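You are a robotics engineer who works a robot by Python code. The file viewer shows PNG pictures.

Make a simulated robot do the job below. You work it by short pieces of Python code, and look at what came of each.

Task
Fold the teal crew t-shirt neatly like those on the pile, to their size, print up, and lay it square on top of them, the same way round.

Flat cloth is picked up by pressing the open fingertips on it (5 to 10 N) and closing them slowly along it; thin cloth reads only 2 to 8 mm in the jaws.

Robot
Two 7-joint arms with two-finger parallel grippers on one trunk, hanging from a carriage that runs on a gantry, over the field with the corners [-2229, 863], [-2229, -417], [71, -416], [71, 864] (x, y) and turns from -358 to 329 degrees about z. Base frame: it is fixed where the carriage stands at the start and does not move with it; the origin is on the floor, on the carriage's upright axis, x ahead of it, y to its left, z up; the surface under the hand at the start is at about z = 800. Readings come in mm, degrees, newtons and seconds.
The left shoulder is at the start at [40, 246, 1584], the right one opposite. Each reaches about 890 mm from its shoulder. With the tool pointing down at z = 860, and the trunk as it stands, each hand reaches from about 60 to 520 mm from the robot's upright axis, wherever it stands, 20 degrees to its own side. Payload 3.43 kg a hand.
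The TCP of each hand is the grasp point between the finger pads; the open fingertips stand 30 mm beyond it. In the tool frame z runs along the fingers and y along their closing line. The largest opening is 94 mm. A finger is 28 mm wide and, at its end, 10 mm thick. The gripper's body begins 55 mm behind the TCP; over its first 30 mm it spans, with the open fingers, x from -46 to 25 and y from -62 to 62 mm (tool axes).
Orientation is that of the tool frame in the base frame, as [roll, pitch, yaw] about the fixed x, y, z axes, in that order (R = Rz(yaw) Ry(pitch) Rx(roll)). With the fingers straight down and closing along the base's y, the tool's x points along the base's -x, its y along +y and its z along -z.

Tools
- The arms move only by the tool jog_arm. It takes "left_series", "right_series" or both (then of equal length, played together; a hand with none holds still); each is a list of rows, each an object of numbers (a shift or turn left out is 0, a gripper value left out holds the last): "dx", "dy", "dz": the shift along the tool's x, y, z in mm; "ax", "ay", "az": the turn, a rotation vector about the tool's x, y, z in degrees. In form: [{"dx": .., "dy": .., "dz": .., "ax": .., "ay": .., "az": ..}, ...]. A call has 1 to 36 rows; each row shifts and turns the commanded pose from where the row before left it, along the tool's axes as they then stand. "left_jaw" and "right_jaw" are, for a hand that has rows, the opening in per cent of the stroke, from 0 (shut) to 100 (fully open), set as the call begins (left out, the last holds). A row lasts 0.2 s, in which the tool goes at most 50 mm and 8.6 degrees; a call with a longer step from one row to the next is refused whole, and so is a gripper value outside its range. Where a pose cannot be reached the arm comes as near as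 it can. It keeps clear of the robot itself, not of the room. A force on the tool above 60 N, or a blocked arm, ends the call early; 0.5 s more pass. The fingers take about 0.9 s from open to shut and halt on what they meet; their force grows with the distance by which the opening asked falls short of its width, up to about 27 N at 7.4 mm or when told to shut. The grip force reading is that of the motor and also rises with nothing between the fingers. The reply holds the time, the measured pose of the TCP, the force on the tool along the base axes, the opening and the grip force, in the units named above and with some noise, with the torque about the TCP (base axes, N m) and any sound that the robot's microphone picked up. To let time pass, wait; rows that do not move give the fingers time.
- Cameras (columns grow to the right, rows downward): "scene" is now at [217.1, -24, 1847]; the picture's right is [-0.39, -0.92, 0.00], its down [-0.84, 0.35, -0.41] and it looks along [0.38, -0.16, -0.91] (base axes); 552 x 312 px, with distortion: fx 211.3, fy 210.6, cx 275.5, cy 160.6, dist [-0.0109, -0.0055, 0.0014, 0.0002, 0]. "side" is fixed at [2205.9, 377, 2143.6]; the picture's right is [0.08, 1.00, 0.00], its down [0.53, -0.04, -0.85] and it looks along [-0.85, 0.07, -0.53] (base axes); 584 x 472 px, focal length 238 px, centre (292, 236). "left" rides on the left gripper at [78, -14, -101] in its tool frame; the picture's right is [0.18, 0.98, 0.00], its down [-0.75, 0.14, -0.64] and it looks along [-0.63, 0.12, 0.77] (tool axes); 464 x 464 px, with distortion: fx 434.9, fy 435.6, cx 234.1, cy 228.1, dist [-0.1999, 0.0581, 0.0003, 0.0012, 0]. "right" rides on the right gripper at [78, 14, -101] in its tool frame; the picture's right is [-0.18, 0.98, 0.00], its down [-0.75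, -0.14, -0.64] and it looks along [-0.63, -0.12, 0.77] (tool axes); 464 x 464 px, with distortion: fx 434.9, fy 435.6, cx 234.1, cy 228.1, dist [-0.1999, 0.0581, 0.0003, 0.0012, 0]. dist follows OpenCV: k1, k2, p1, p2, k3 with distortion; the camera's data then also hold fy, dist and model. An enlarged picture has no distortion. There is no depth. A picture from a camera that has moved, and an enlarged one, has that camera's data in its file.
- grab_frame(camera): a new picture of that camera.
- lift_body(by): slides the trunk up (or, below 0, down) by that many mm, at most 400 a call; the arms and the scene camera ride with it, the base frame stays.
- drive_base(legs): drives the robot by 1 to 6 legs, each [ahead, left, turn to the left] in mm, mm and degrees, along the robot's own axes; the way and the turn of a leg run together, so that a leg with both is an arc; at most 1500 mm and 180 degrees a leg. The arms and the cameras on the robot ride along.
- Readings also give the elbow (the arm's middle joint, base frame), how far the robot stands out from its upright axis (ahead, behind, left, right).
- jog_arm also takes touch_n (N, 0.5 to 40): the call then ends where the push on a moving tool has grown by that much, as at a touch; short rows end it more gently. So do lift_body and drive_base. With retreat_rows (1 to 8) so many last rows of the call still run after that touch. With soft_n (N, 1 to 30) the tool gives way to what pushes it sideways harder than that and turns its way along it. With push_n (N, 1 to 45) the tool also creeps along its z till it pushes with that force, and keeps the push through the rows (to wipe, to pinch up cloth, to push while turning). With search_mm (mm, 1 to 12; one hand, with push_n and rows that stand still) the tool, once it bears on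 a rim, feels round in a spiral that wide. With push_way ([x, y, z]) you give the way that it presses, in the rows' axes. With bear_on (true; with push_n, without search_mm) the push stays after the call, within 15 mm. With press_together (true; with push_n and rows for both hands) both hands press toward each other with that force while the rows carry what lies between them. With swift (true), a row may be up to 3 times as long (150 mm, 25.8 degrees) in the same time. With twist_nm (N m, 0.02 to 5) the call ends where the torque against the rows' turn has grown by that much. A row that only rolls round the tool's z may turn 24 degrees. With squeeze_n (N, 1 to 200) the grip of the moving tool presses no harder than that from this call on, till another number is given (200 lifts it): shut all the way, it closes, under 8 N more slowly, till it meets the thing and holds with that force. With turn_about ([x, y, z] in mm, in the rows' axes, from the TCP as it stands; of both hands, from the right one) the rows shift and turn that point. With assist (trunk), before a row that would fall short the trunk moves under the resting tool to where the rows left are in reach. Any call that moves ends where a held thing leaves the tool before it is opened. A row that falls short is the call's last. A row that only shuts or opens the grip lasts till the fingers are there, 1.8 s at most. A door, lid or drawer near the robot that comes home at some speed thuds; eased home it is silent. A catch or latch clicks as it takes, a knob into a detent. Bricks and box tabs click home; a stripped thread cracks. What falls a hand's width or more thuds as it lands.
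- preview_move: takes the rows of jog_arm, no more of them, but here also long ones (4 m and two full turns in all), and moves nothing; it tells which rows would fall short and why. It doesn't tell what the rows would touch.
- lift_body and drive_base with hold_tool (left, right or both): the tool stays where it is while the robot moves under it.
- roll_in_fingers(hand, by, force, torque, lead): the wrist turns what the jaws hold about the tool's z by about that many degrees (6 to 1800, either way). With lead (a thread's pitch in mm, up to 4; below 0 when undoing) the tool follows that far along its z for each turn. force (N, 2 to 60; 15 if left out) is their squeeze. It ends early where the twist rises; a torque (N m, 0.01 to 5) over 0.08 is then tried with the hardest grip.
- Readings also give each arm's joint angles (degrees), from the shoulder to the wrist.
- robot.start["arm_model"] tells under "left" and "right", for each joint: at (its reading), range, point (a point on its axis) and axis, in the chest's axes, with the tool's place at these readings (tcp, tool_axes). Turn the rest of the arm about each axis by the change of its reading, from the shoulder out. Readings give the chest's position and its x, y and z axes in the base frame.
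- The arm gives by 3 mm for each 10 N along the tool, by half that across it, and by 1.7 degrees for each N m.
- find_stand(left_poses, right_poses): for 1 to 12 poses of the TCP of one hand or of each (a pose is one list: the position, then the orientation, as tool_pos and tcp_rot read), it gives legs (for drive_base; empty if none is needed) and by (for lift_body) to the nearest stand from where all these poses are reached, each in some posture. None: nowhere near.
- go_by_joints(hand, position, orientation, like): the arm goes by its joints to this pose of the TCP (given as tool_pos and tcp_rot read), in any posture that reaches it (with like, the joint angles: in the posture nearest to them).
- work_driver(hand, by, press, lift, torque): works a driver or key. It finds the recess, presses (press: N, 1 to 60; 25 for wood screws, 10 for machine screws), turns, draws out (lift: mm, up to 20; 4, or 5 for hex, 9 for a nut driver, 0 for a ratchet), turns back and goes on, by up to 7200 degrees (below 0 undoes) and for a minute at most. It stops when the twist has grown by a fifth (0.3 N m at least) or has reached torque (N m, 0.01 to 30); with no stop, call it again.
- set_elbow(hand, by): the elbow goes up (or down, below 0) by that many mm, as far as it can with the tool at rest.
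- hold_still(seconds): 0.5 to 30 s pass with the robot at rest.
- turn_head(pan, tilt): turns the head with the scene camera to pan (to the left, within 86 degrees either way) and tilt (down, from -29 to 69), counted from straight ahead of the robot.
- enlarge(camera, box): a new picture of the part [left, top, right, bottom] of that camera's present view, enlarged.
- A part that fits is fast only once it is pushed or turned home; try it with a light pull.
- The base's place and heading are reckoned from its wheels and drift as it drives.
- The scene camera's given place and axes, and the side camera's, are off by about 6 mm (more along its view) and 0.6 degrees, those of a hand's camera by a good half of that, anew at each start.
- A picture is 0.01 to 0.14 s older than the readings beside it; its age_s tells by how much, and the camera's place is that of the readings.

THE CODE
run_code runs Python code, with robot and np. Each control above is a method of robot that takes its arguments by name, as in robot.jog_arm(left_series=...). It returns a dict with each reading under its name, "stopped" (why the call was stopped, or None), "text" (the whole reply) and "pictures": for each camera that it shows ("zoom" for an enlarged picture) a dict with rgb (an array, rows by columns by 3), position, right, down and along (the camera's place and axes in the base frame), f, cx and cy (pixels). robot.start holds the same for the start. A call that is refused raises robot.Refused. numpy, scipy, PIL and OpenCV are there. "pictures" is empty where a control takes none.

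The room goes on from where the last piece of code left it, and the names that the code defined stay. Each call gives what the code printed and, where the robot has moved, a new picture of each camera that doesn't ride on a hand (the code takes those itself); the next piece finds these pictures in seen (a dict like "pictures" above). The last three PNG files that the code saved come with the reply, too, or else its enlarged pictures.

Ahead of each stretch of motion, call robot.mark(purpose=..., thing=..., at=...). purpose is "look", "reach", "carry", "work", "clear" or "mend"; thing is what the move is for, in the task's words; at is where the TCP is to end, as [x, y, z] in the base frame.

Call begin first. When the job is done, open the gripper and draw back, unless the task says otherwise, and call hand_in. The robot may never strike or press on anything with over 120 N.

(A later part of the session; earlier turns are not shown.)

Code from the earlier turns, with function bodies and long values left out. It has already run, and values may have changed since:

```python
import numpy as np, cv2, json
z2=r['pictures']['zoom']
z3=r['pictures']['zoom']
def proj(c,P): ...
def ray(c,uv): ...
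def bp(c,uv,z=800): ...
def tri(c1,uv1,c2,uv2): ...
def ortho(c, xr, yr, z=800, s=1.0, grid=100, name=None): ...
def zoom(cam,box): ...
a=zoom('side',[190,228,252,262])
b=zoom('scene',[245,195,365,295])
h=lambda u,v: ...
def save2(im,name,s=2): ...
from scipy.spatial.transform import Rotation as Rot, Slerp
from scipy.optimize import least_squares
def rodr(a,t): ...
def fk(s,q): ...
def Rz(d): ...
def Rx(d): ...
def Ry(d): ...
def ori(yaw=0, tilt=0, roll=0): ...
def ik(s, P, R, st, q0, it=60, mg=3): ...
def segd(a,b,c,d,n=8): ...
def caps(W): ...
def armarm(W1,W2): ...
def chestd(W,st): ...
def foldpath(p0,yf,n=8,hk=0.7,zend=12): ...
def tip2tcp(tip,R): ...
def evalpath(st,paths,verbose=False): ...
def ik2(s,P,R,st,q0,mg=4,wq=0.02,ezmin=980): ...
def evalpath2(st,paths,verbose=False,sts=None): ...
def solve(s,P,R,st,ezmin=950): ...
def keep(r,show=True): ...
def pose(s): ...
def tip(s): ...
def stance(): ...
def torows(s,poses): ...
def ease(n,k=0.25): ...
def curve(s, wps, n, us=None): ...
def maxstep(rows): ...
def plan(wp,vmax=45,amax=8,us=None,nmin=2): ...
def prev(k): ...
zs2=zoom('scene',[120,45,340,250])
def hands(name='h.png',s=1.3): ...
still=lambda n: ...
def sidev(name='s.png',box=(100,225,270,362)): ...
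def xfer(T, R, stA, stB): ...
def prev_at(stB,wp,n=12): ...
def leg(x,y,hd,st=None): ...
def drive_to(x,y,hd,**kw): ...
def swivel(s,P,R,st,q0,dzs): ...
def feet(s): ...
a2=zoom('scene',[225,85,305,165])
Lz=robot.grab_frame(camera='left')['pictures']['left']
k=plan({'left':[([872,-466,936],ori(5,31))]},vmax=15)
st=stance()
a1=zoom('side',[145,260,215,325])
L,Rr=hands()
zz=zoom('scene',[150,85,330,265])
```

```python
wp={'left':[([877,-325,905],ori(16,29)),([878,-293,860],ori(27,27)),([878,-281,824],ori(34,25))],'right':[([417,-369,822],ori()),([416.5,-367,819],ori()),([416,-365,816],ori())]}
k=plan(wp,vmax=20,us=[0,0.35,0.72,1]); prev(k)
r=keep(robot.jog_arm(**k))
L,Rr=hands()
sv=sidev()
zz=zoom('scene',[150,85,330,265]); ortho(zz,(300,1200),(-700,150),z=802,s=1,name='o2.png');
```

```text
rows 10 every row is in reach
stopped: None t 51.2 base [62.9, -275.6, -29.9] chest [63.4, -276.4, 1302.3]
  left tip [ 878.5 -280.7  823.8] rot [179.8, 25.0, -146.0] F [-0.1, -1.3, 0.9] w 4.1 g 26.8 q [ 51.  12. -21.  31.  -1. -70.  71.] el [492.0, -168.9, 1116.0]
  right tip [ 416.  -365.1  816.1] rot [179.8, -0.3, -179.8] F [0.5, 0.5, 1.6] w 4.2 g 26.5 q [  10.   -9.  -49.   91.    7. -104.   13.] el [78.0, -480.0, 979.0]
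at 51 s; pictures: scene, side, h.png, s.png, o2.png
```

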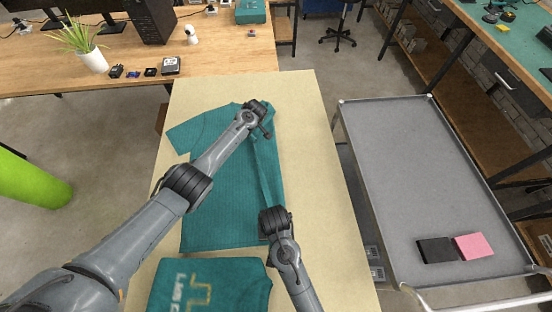

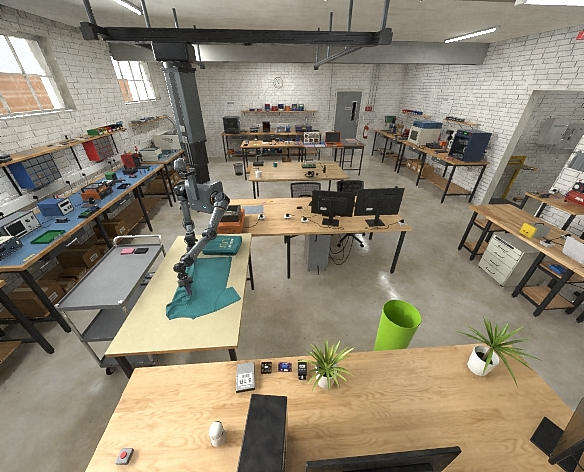

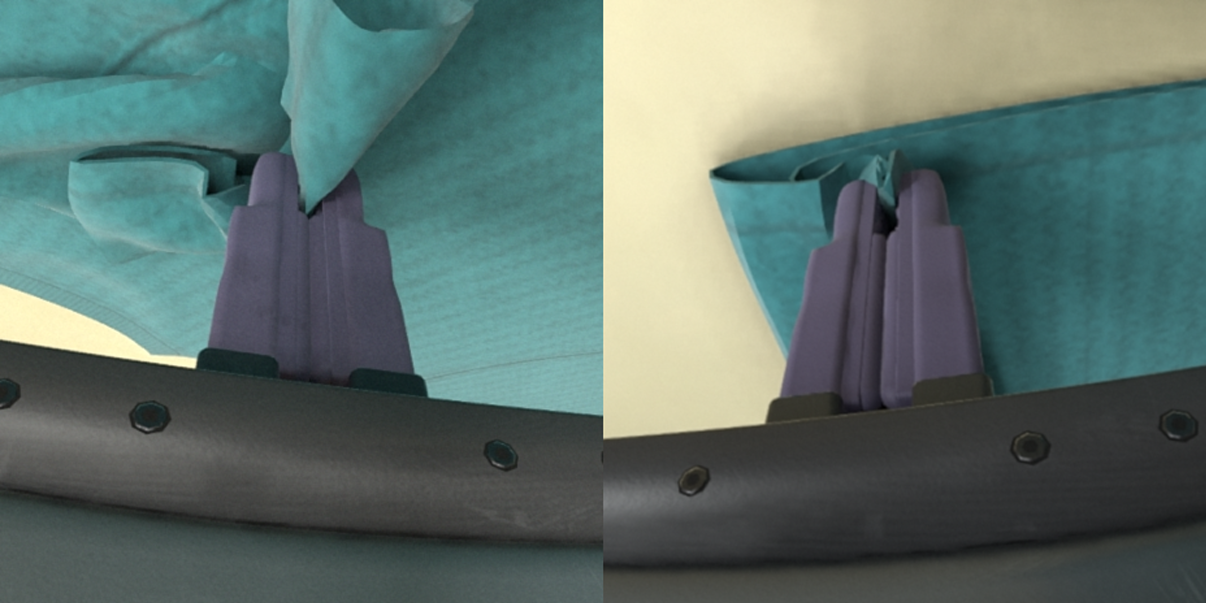

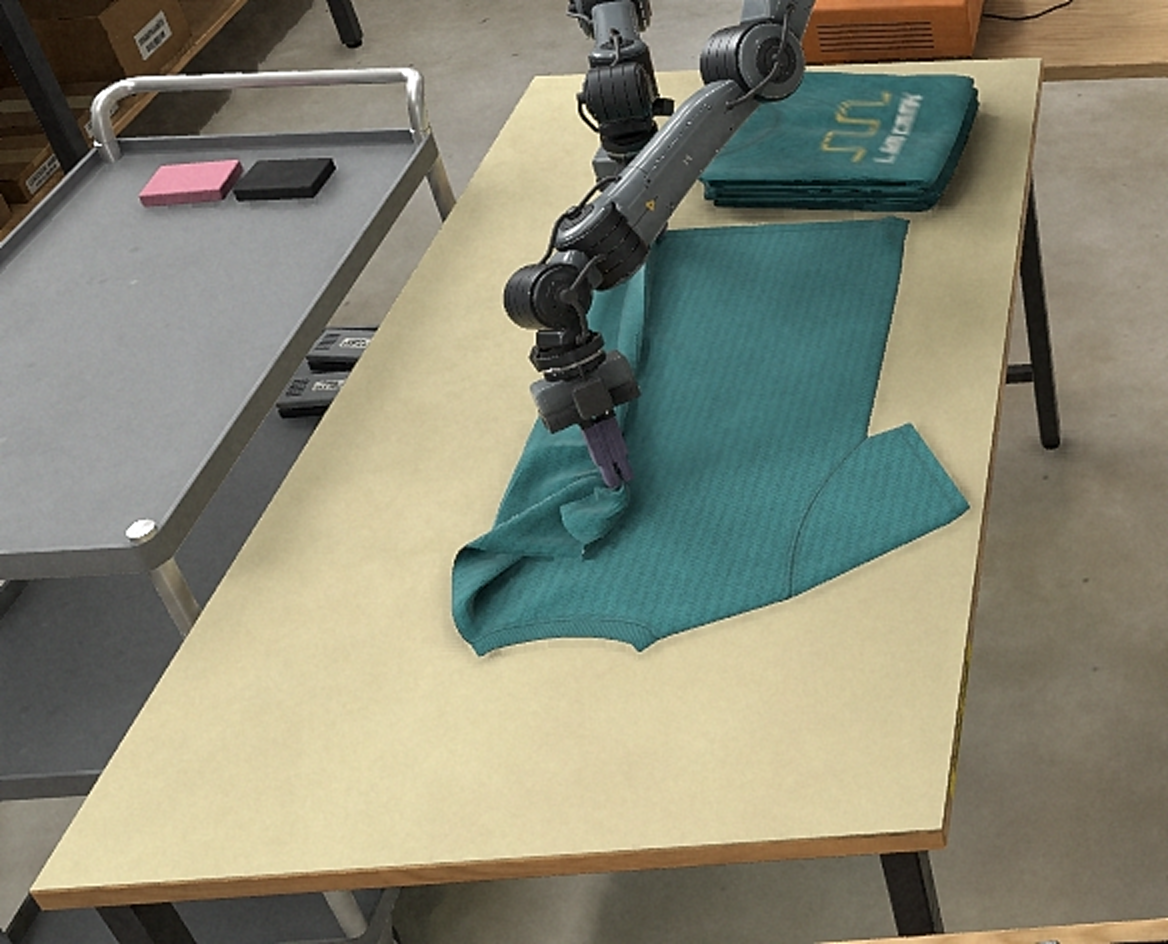

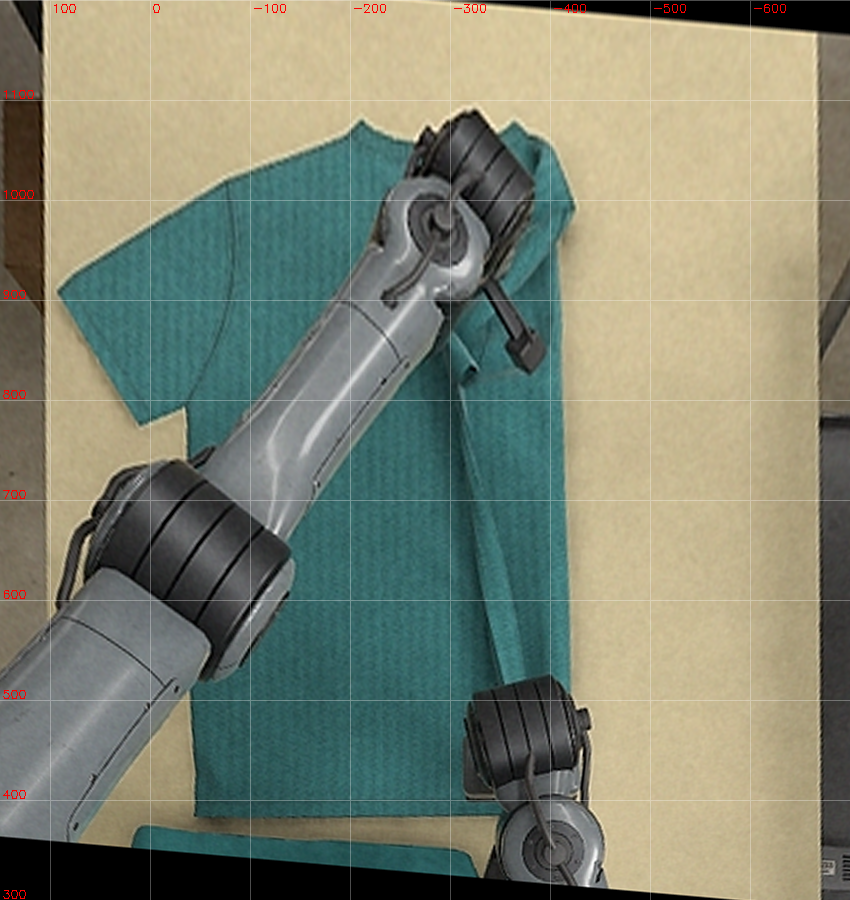

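```python
robot.mark(purpose='clear',thing='teal crew t-shirt (let go of right side)',at=[860,-270,852])
r=keep(robot.jog_arm(left_series=[{'dy':4.0}]*4,right_series=[{'dy':1.0}]*4,left_jaw=42,right_jaw=34))
L,Rr=hands()
a1=zoom('side',[155,255,215,325]); save2(a1['rgb'],'b.png')
zz=zoom('scene',[150,85,330,265]); ortho(zz,(300,1200),(-700,150),z=802,s=1,name='o2.png');
```

```text
stopped: None t 52.6 base [62.9, -275.6, -29.9] chest [63.3, -276.4, 1302.3]
  left tip [ 869.2 -267.3  824.2] rot [179.8, 25.0, -146.1] F [0.1, -0.2, -0.9] w 39.1 g 0.0 q [ 46.  14. -19.  40.  -1. -74.  71.] el [482.0, -147.0, 1094.0]
  right tip [ 416.3 -361.1  816.3] rot [179.8, 0.2, -179.8] F [0.0, -0.3, 0.3] w 32.3 g 0.0 q [  10.   -9.  -50.   91.    7. -104.   14.] el [78.0, -480.0, 979.0]
at 53 s; pictures: scene, side, h.png, b.png, o2.png
```

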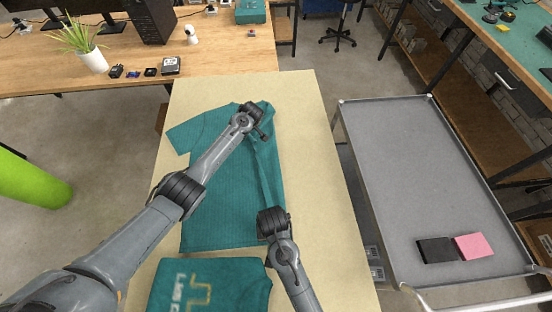

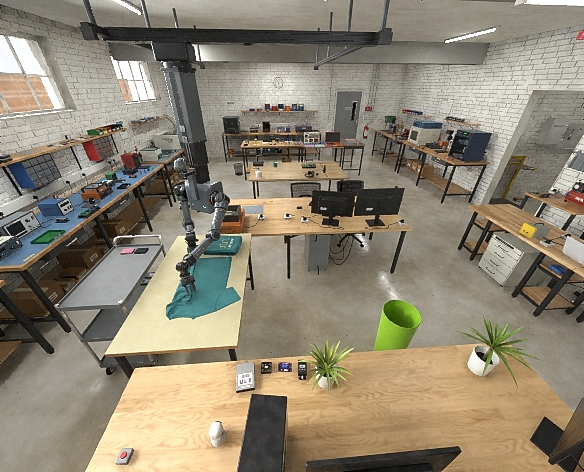

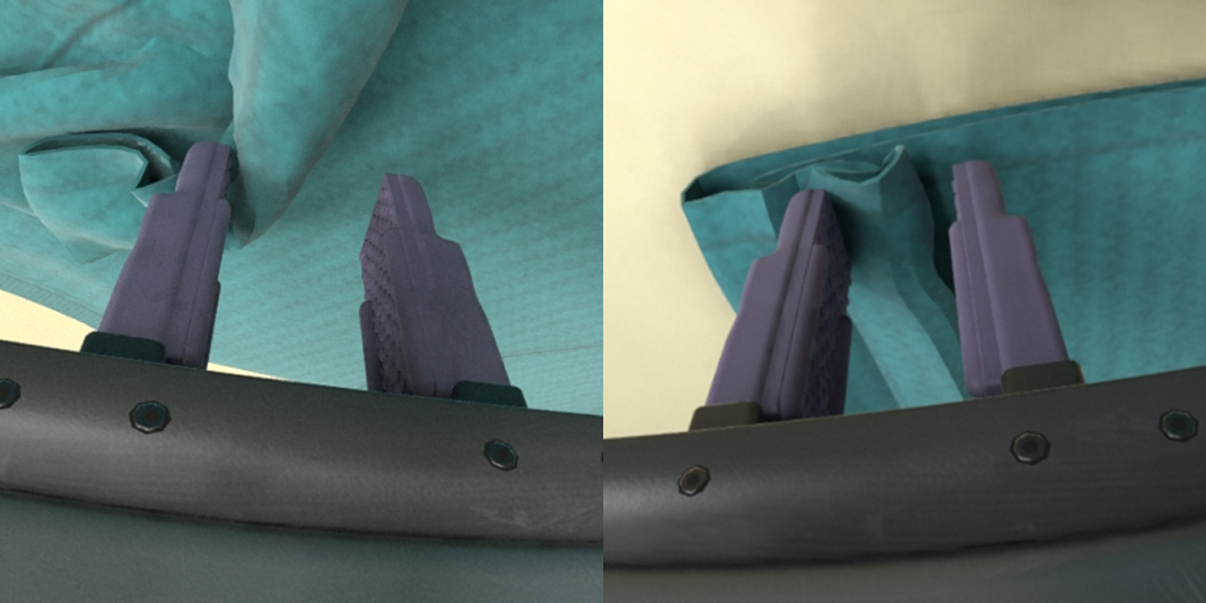

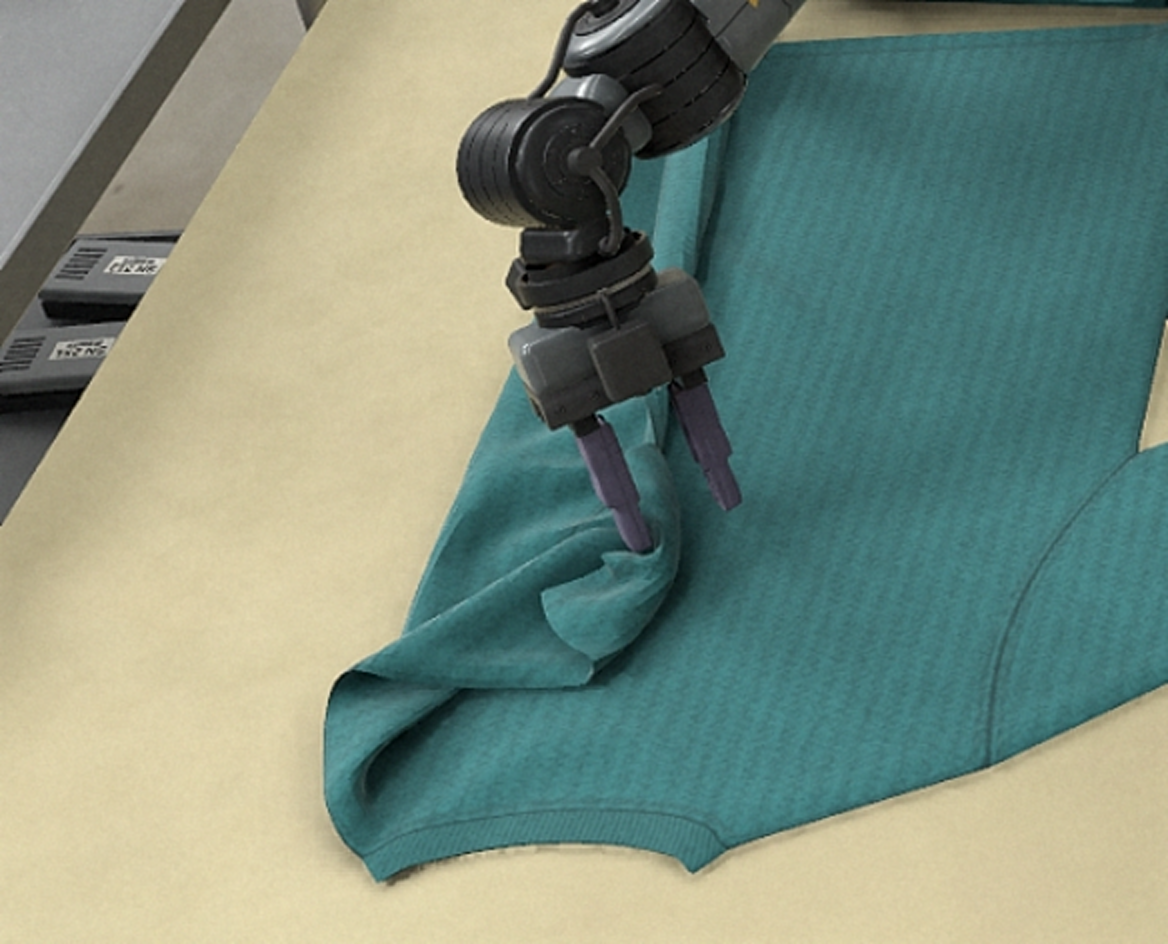

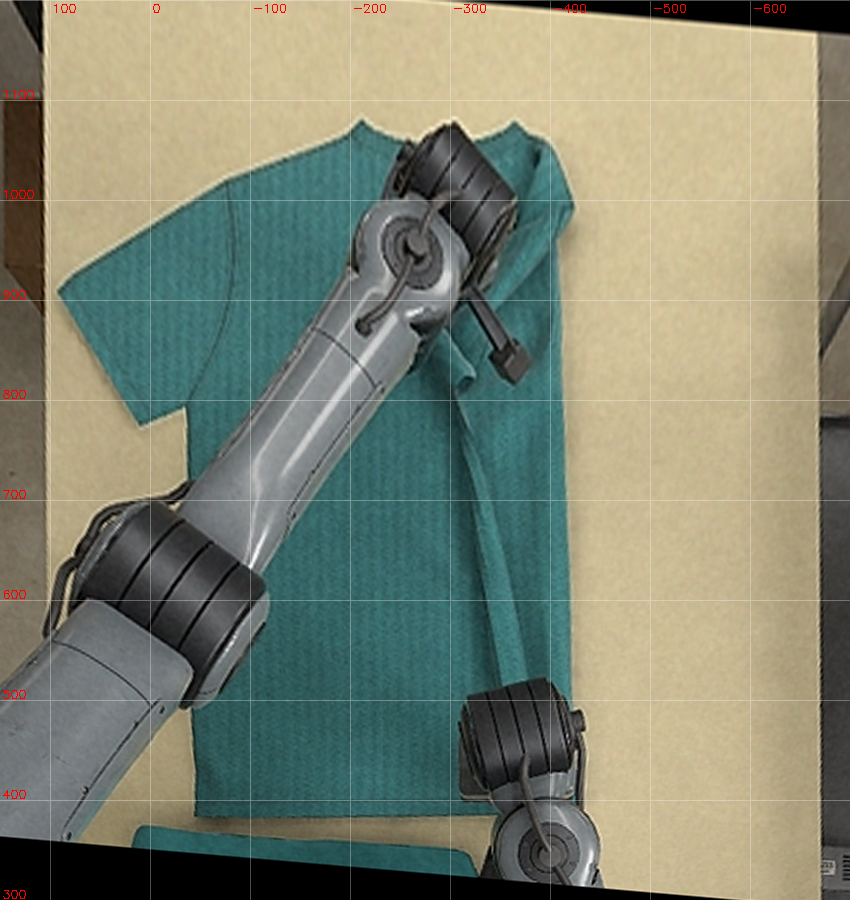

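```python
robot.mark(purpose='work',thing='teal crew t-shirt (brush the right flap flat)',at=[860,-195,852])
st=stance()
r=keep(drive_to(st[0]+2,st[1]+80,st[3]))
L,Rr=hands()
a1=zoom('side',[160,250,225,325]); save2(a1['rgb'],'b.png')
zz=zoom('scene',[170,85,350,265]); ortho(zz,(300,1200),(-700,150),z=802,s=1,name='o2.png');
```

```text
stopped: None t 54.2 base [61.2, -195.0, -29.8] chest [65.1, -197.2, 1302.3]
  left tip [ 870.9 -188.1  824.3] rot [179.8, 25.0, -146.1] F [0.8, -1.0, -0.4] w 39.1 g 0.2 q [ 46.  14. -19.  40.  -1. -74.  71.] el [483.0, -67.0, 1093.0]
  right tip [ 417.9 -281.7  816.2] rot [179.8, 0.2, -179.8] F [1.8, 1.3, -0.2] w 32.3 g 0.1 q [  10.   -9.  -50.   91.    7. -104.   14.] el [80.0, -401.0, 979.0]
at 54 s; pictures: scene, side, h.png, b.png, o2.png
```

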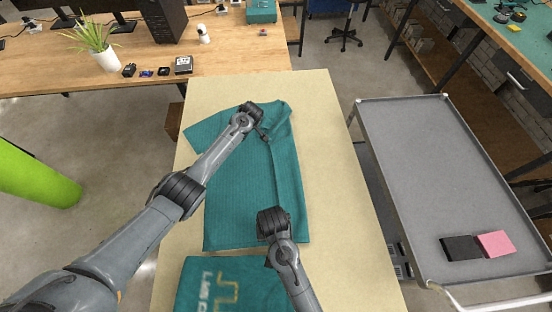

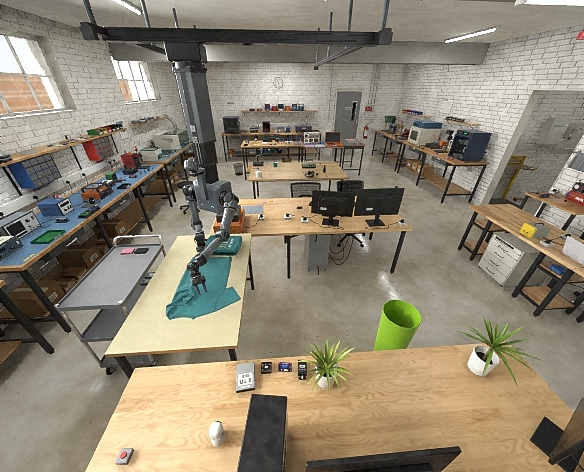

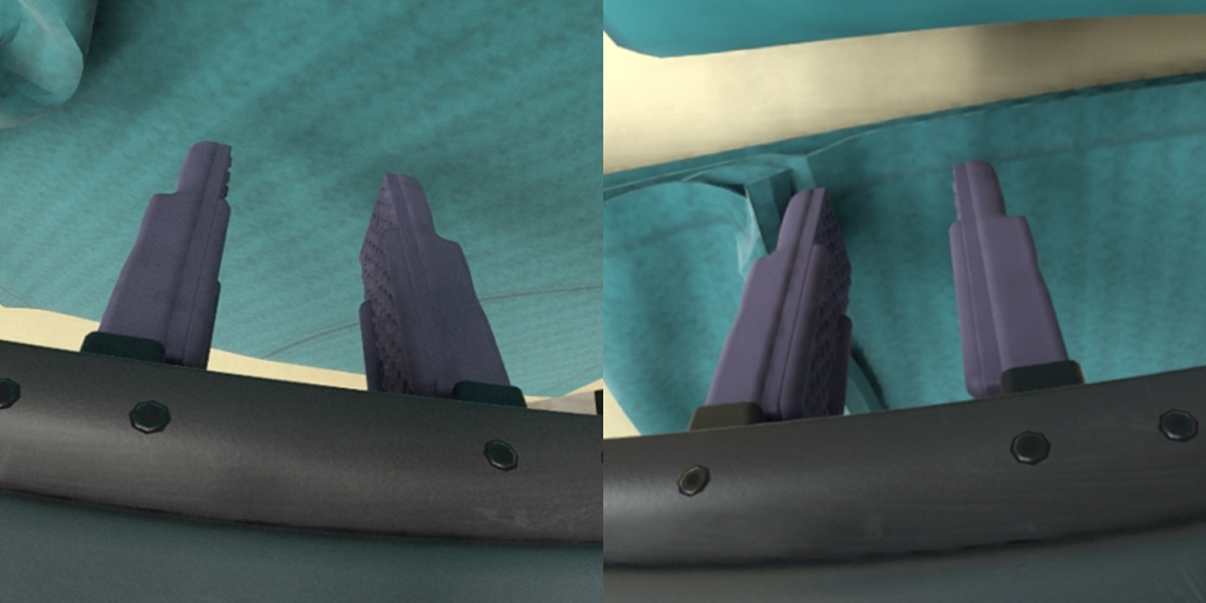

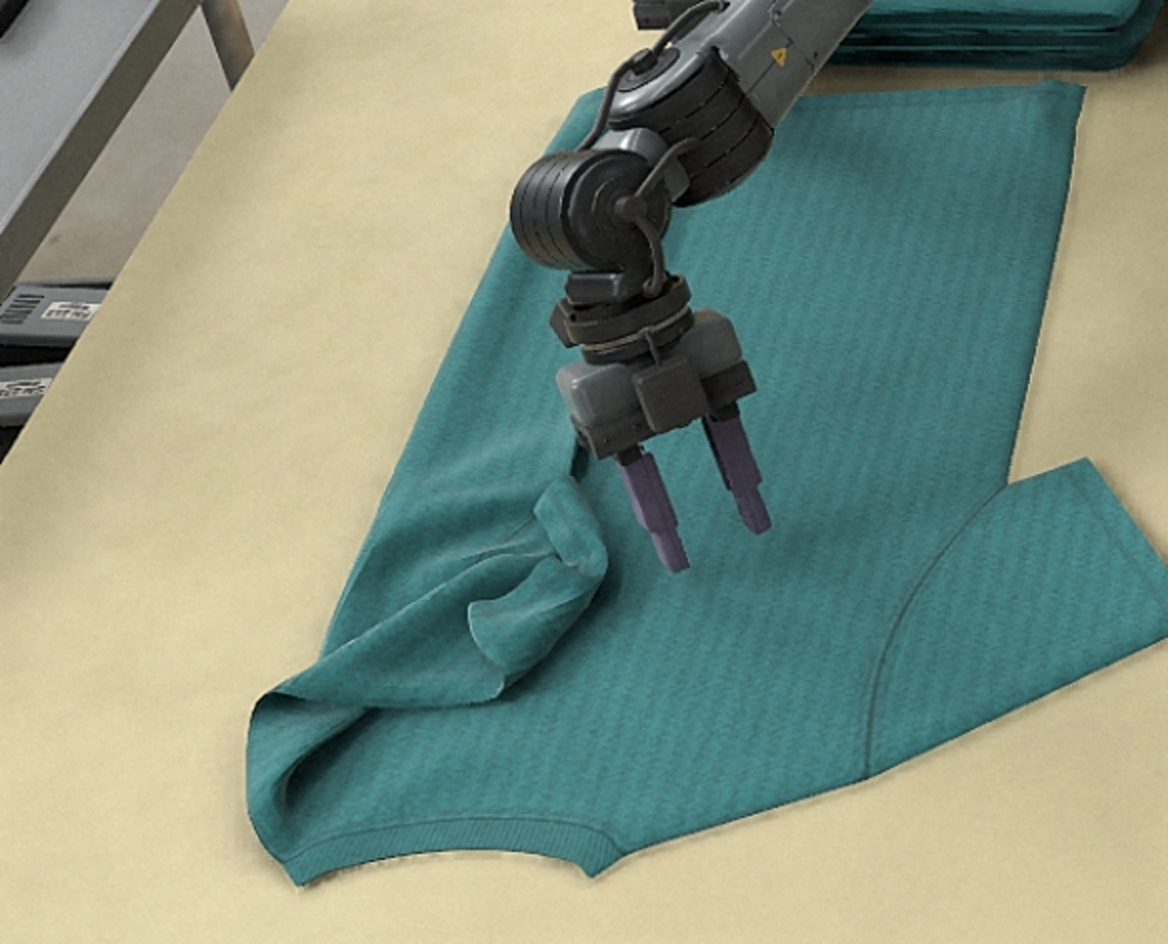

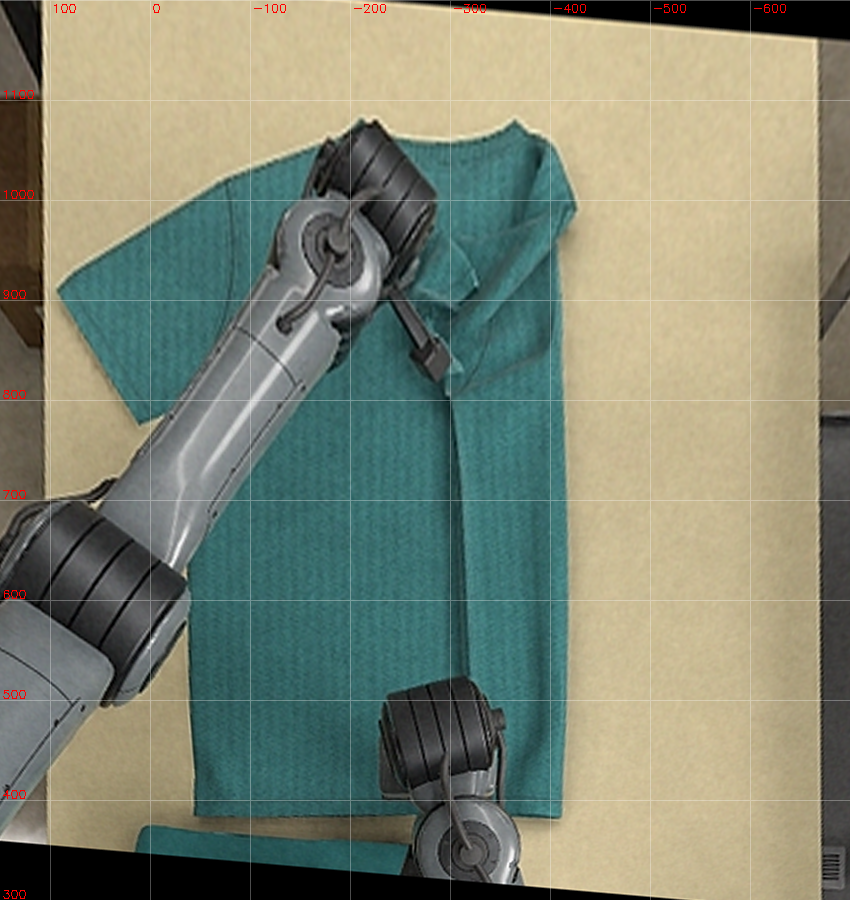

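```python
sA=zoom('side',[165,285,205,320]); save2(sA['rgb'],'a.png')
sB=zoom('scene',[235,92,305,160]); save2(sB['rgb'],'b.png',2)
print(sA['f'],sB['f'])
```

```text
3215.6 971.2
at 54 s; pictures: a.png, b.png
```

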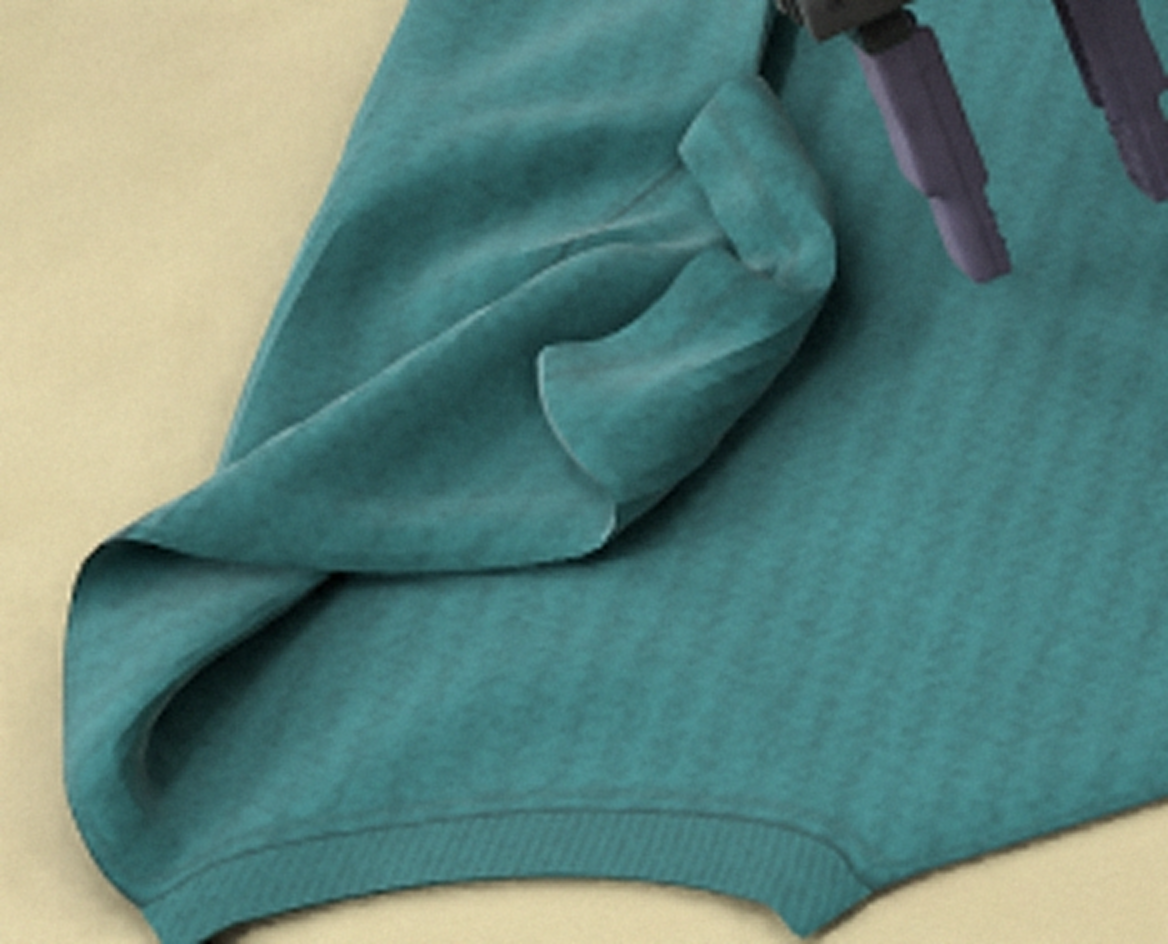

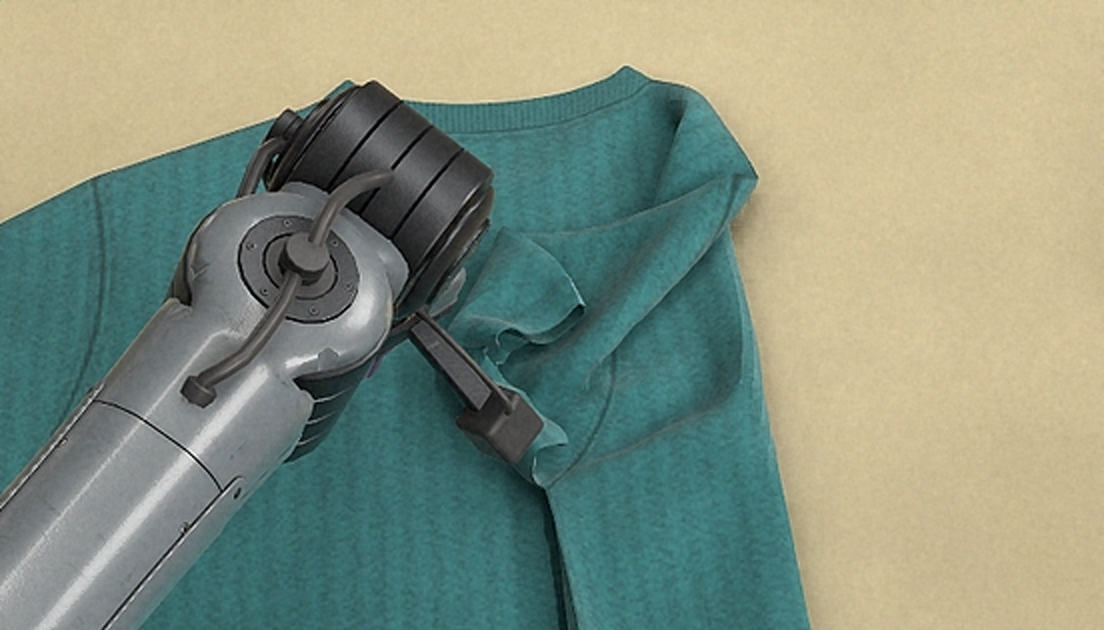

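```python
def adj(c,x):
    # x: shift (camera axes, mm) and turn (camera axes, deg)
    c=dict(c); M=np.stack([c['right'],c['down'],c['along']],1)
    c['position']=c['position']+M@x[:3]; M=M@Rot.from_rotvec(np.radians(x[3:6])).as_matrix()
    c['right'],c['down'],c['along']=M.T; return c
print(feet('left'))
ft=feet('left')
# tie points: name -> list of (kind,cam,uv); known ones with sigma
obs=[('hemL','side',a,h(780,866)),('hemR','side',z3,(256,168)),('hemL','scene',z2,(142,25)),
     ('hemL','scene',zs2,proj(zs2,[516,-31,802])),('hemR','scene',zs2,proj(zs2,[520,-527,802])),
     ('fin','side',sA,h(1012,268)),
     ('cL','side',z3,(305,387)),('cR','side',z3,(224,391)),('cL','scene',zs2,proj(zs2,[1218,-199,802])),('cR','scene',zs2,proj(zs2,[1221,-351,802])),
     ('tL','side',z3,(465,309)),('tR','side',z3,(109,331)),('tL','scene',zs2,proj(zs2,[1042,101,802])),('tR','scene',zs2,proj(zs2,[1052,-655,802])),
     ('pA','side',a,h(295,374)),('pB','side',a,h(200,529)),('pA','scene',b,h(823,311)),('pB','scene',b,h(737,110)),
     ('T1','side',z3,(458,411)),('T2','side',z3,(39,439)),('T1','scene',zs2,proj(zs2,[1281,111,802])),('T2','scene',zs2,proj(zs2,[1296,-662,802])),
     ('cR2','side',sA,h(806,937)),('cR2','scene',sB,h(349,80))]
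pri={'hemL':([529.5,-31,803],[2,2,1]),'hemR':([531.5,-528,803],[2,2,1]),'fin':(ft[1],[2,2,1.5]),
     'cL':([1225,-200,803],[99,99,2]),'cR':([1225,-352,803],[99,99,2]),'tL':([1055,100,806],[99,99,4]),'tR':([1055,-655,806],[99,99,4]),
     'pA':([135,-335,850],[99,99,99]),'pB':([280,-348,850],[99,99,99]),'T1':([1295,112,800],[99,99,.5]),'T2':([1295,-665,800],[99,99,.5]),'cR2':([1085,-208,803],[99,99,2])}
names=list(pri)
def resid(x):
    cx={'side':x[:6],'scene':x[6:12]}; Pn={n:x[12+3*i:15+3*i] for i,n in enumerate(names)}
    r=[x[:12]/np.tile([6,6,10,.6,.6,.6],2)]
    for n in names: r.append((Pn[n]-pri[n][0])/pri[n][1])
    for n,kind,c,uv in obs:
        c2=adj(c,cx[kind]); dist=np.linalg.norm(Pn[n]-c2['position'])
        r.append((proj(c2,Pn[n])-uv)/c['f']*dist/2.0)
    return np.concatenate(r)
x0=np.r_[np.zeros(12),np.concatenate([pri[n][0] for n in names])]
sol=least_squares(resid,x0); CAL={'side':sol.x[:6],'scene':sol.x[6:12]}
print({k:v.round(2) for k,v in CAL.items()},sol.cost)
for i,n in enumerate(names): print(n,sol.x[12+3*i:15+3*i].round(1))
print(np.round(sol.fun[12+3*len(names):].reshape(-1,2).T,1))
A_=adj(sA,CAL['side']); B_=adj(sB,CAL['scene'])
for n,ua,ub in [('tip',(541,352),(584,308)),('bend',(610,520),(503,232)),('shoulder',(110,541),(757,178)),('under',(681,150),(567,437)),('pit',(757,78),(547,486))]:
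    P_,e=tri(A_,h(*ua),B_,h(*ub)); print(n,P_.round(1),round(e,1))
```

```text
[array([ 871.3, -211.4,  818.3]), array([ 892.3, -197.3,  830.2]), array([ 849.4, -179. ,  818.5]), array([ 870.5, -164.9,  830.3])]
{'side': array([ 0.01, -2.07, -6.16, -0.15, -0.07, -0.44]), 'scene': array([ 2.43, -7.67,  5.6 ,  0.11, -0.47,  0.18])} 7.214878165229818
hemL [528.9 -30.  803. ]
hemR [ 531.3 -526.7  803. ]
fin [ 892.4 -199.   830.5]
cL [1232.7 -196.1  802.7]
cR [1232.9 -350.7  804.2]
tL [1058.1  103.5  803. ]
tR [1064.9 -654.3  801.8]
pA [ 142.7 -335.4  840.9]
pB [ 289.3 -348.3  842.9]
T1 [1303.9  116.2  799.9]
T2 [1309.3 -661.1  800.1]
cR2 [1092.8 -207.7  802.9]
[[ 0.4 -0.1  1.  -0.3  0.5  0.8 -0.9  0.4 -0.8  0.4  0.2  0.   0.1 -0.1
  -0.1  0.  -0.1  0.  -0.1 -0.2 -0.2 -0.1 -0.2 -0.2]
 [ 0.   0.2 -0.2 -0.4 -0.2  0.2 -0.1  0.4  0.5  0.1 -0.3 -0.3 -0.4 -0.4
  -0.  -0.   0.1 -0.  -0.5  0.3 -0.5  0.9 -0.   0.1]]
tip [ 905.9 -324.   821.3] 1.9
bend [ 963.7 -288.1  816.8] 4.5
shoulder [ 974.1 -415.3  829.8] 4.6
under [ 829.  -309.4  820. ] 1.1
pit [ 801.3 -297.   820. ] 0.8
at 54 s; pictures: none, as the robot has not moved
```

```python
def cam(c,kind): return adj(c,CAL[kind])
def sceneo(name='o2.png',xr=(300,1200),yr=(-700,150),z=803,s=1,grid=100):
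    c=robot.grab_frame(camera='scene')['pictures']['scene']
    uv=proj(c,[[x,y,z] for x in xr for y in yr]); lo=np.clip(uv.min(0),0,[551,311]); hi=np.clip(uv.max(0),0,[552,312])
    zz=cam(zoom('scene',[lo[0],lo[1],hi[0],hi[1]]),'scene'); ortho(zz,xr,yr,z=z,s=s,grid=grid,name=name); return zz
def sidez(name,pts,pad=4):
    c=cam(robot.start['pictures']['side'],'side'); uv=proj(c,pts); lo=uv.min(0)-pad; hi=uv.max(0)+pad
    z=zoom('side',[lo[0],lo[1],hi[0],hi[1]]); save2(z['rgb'],name,2); return cam(z,'side')
robot.mark(purpose='mend',thing='teal crew t-shirt (right sleeve tip, turned back)',at=[895,-305,840])
wp={'left':[([874,-190,845],ori(25,26)),([890,-205,868],ori(-15,30))],'right':[([418,-287,840],ori(0,2)),([450,-335,890],ori(0,10))]}
k=plan(wp,vmax=30,us=[0,0.3,1]); prev(k)
r=keep(robot.jog_arm(**k,left_jaw=46,right_jaw=40))
st=stance()
r=keep(drive_to(st[0],st[1]-98,st[3]))
L,Rr=hands()
zz=sceneo()
sA=sidez('a.png',[[800,-430,800],[1100,-430,800],[1100,-180,800],[800,-180,880]])
```

```text
rows 9 every row is in reach
stopped: None t 56.3 base [61.2, -194.7, -29.8] chest [65.1, -196.6, 1302.8]
  left tip [ 890.2 -204.5  868.5] rot [180.0, 30.0, 164.9] F [0.3, 0.0, 0.1] w 43.2 g 0.0 q [ 38.  21.  -7.  57. -31. -61.  44.] el [472.0, -9.0, 1072.0]
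  right tip [ 450.7 -334.   889.9] rot [179.9, 9.8, -179.9] F [-0.5, 1.9, -1.2] w 37.2 g 0.1 q [  11.   -8.  -42.  102.   -1. -106.   14.] el [83.0, -416.0, 980.0]
stopped: None t 58.0 base [64.0, -291.7, -30.0] chest [64.9, -293.9, 1302.8]
  left tip [ 889.6 -301.6  867.9] rot [-180.0, 29.9, 165.1] F [0.0, -0.1, 0.0] w 43.2 g 0.1 q [ 38.  21.  -7.  57. -31. -61.  44.] el [472.0, -107.0, 1072.0]
  right tip [ 449.8 -431.6  889.9] rot [179.9, 9.8, -179.9] F [-0.1, -0.5, 0.0] w 37.2 g 0.0 q [  11.   -7.  -42.  103.   -1. -106.   14.] el [83.0, -514.0, 980.0]
at 58 s; pictures: scene, side, h.png, o2.png, a.png
```

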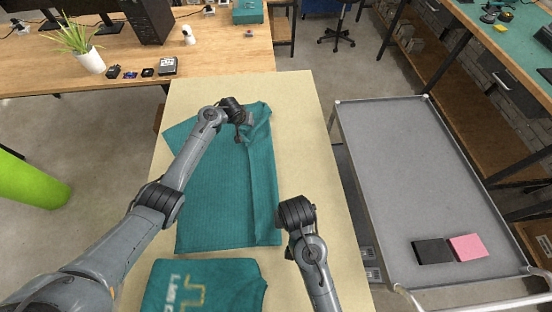

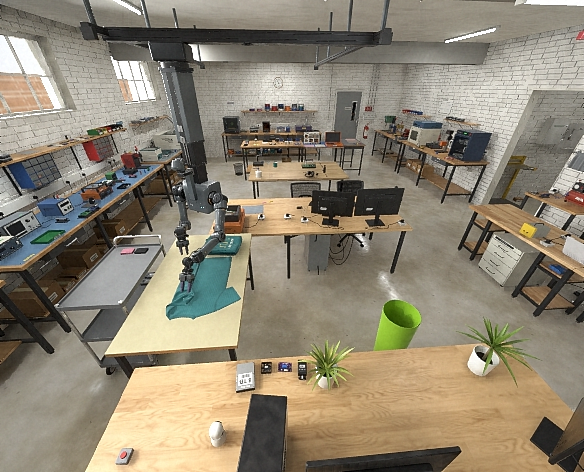

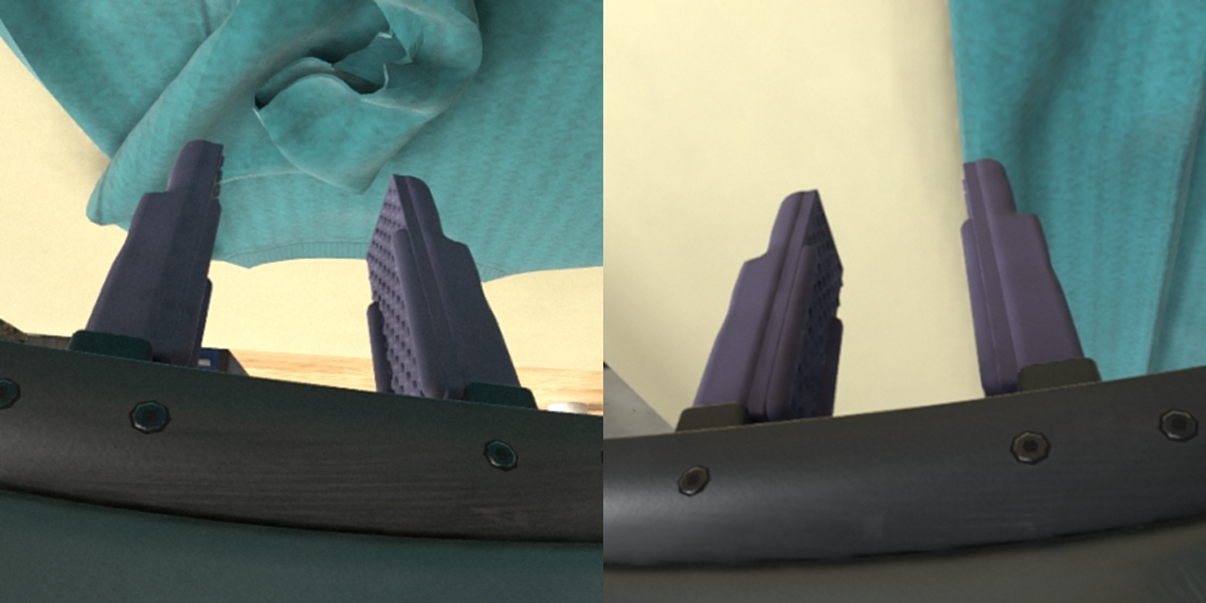

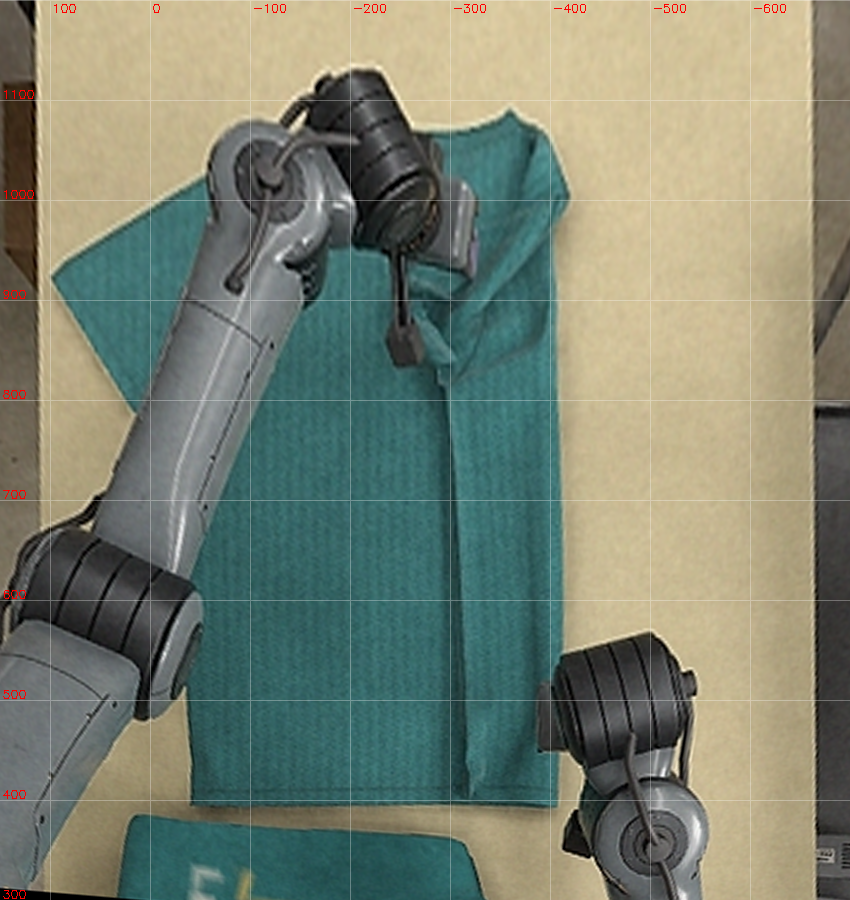

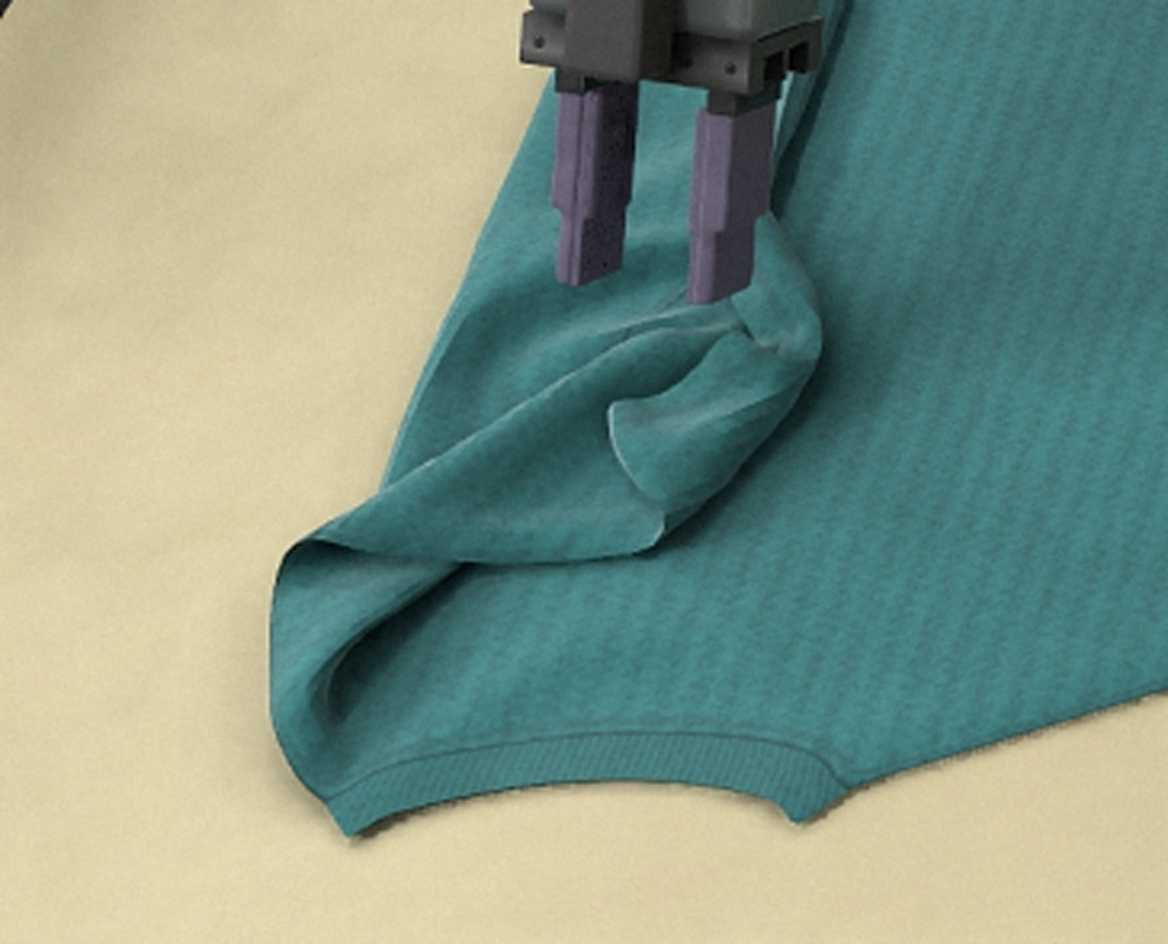

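```python
g=lambda u,v,s=1.3:((u+.5)/s-.5,(v+.5)/s-.5)
for n,ul,us_ in [('tip',(256,108),(614,404)),('bend',(362,191),(655,543)),('shoulder',(90,215),(300,541)),('cuffnotch',(385,80),(748,335)),('collarR',(248,267),(349,836))]:
    P_,e=tri(L,g(*ul),sA,h(*us_)); print(n,P_.round(1),round(e,1))
Lz=zoom('left',[130,0,400,200]); save2(Lz['rgb'][::-1,::-1].copy(),'b.png',2)
ortho(L,(850,1020),(-380,-230),z=820,s=5,grid=10,name='o1.png');
```

```text
tip [ 905.3 -324.5  821.7] 0.7
bend [ 969.5 -291.   813.9] 0.9
shoulder [ 972.1 -415.7  827.5] 0.6
cuffnotch [ 881.1 -280.7  830.6] 3.6
collarR [1086. -365.  801.] 0.5
at 58 s; pictures: b.png, o1.png
```

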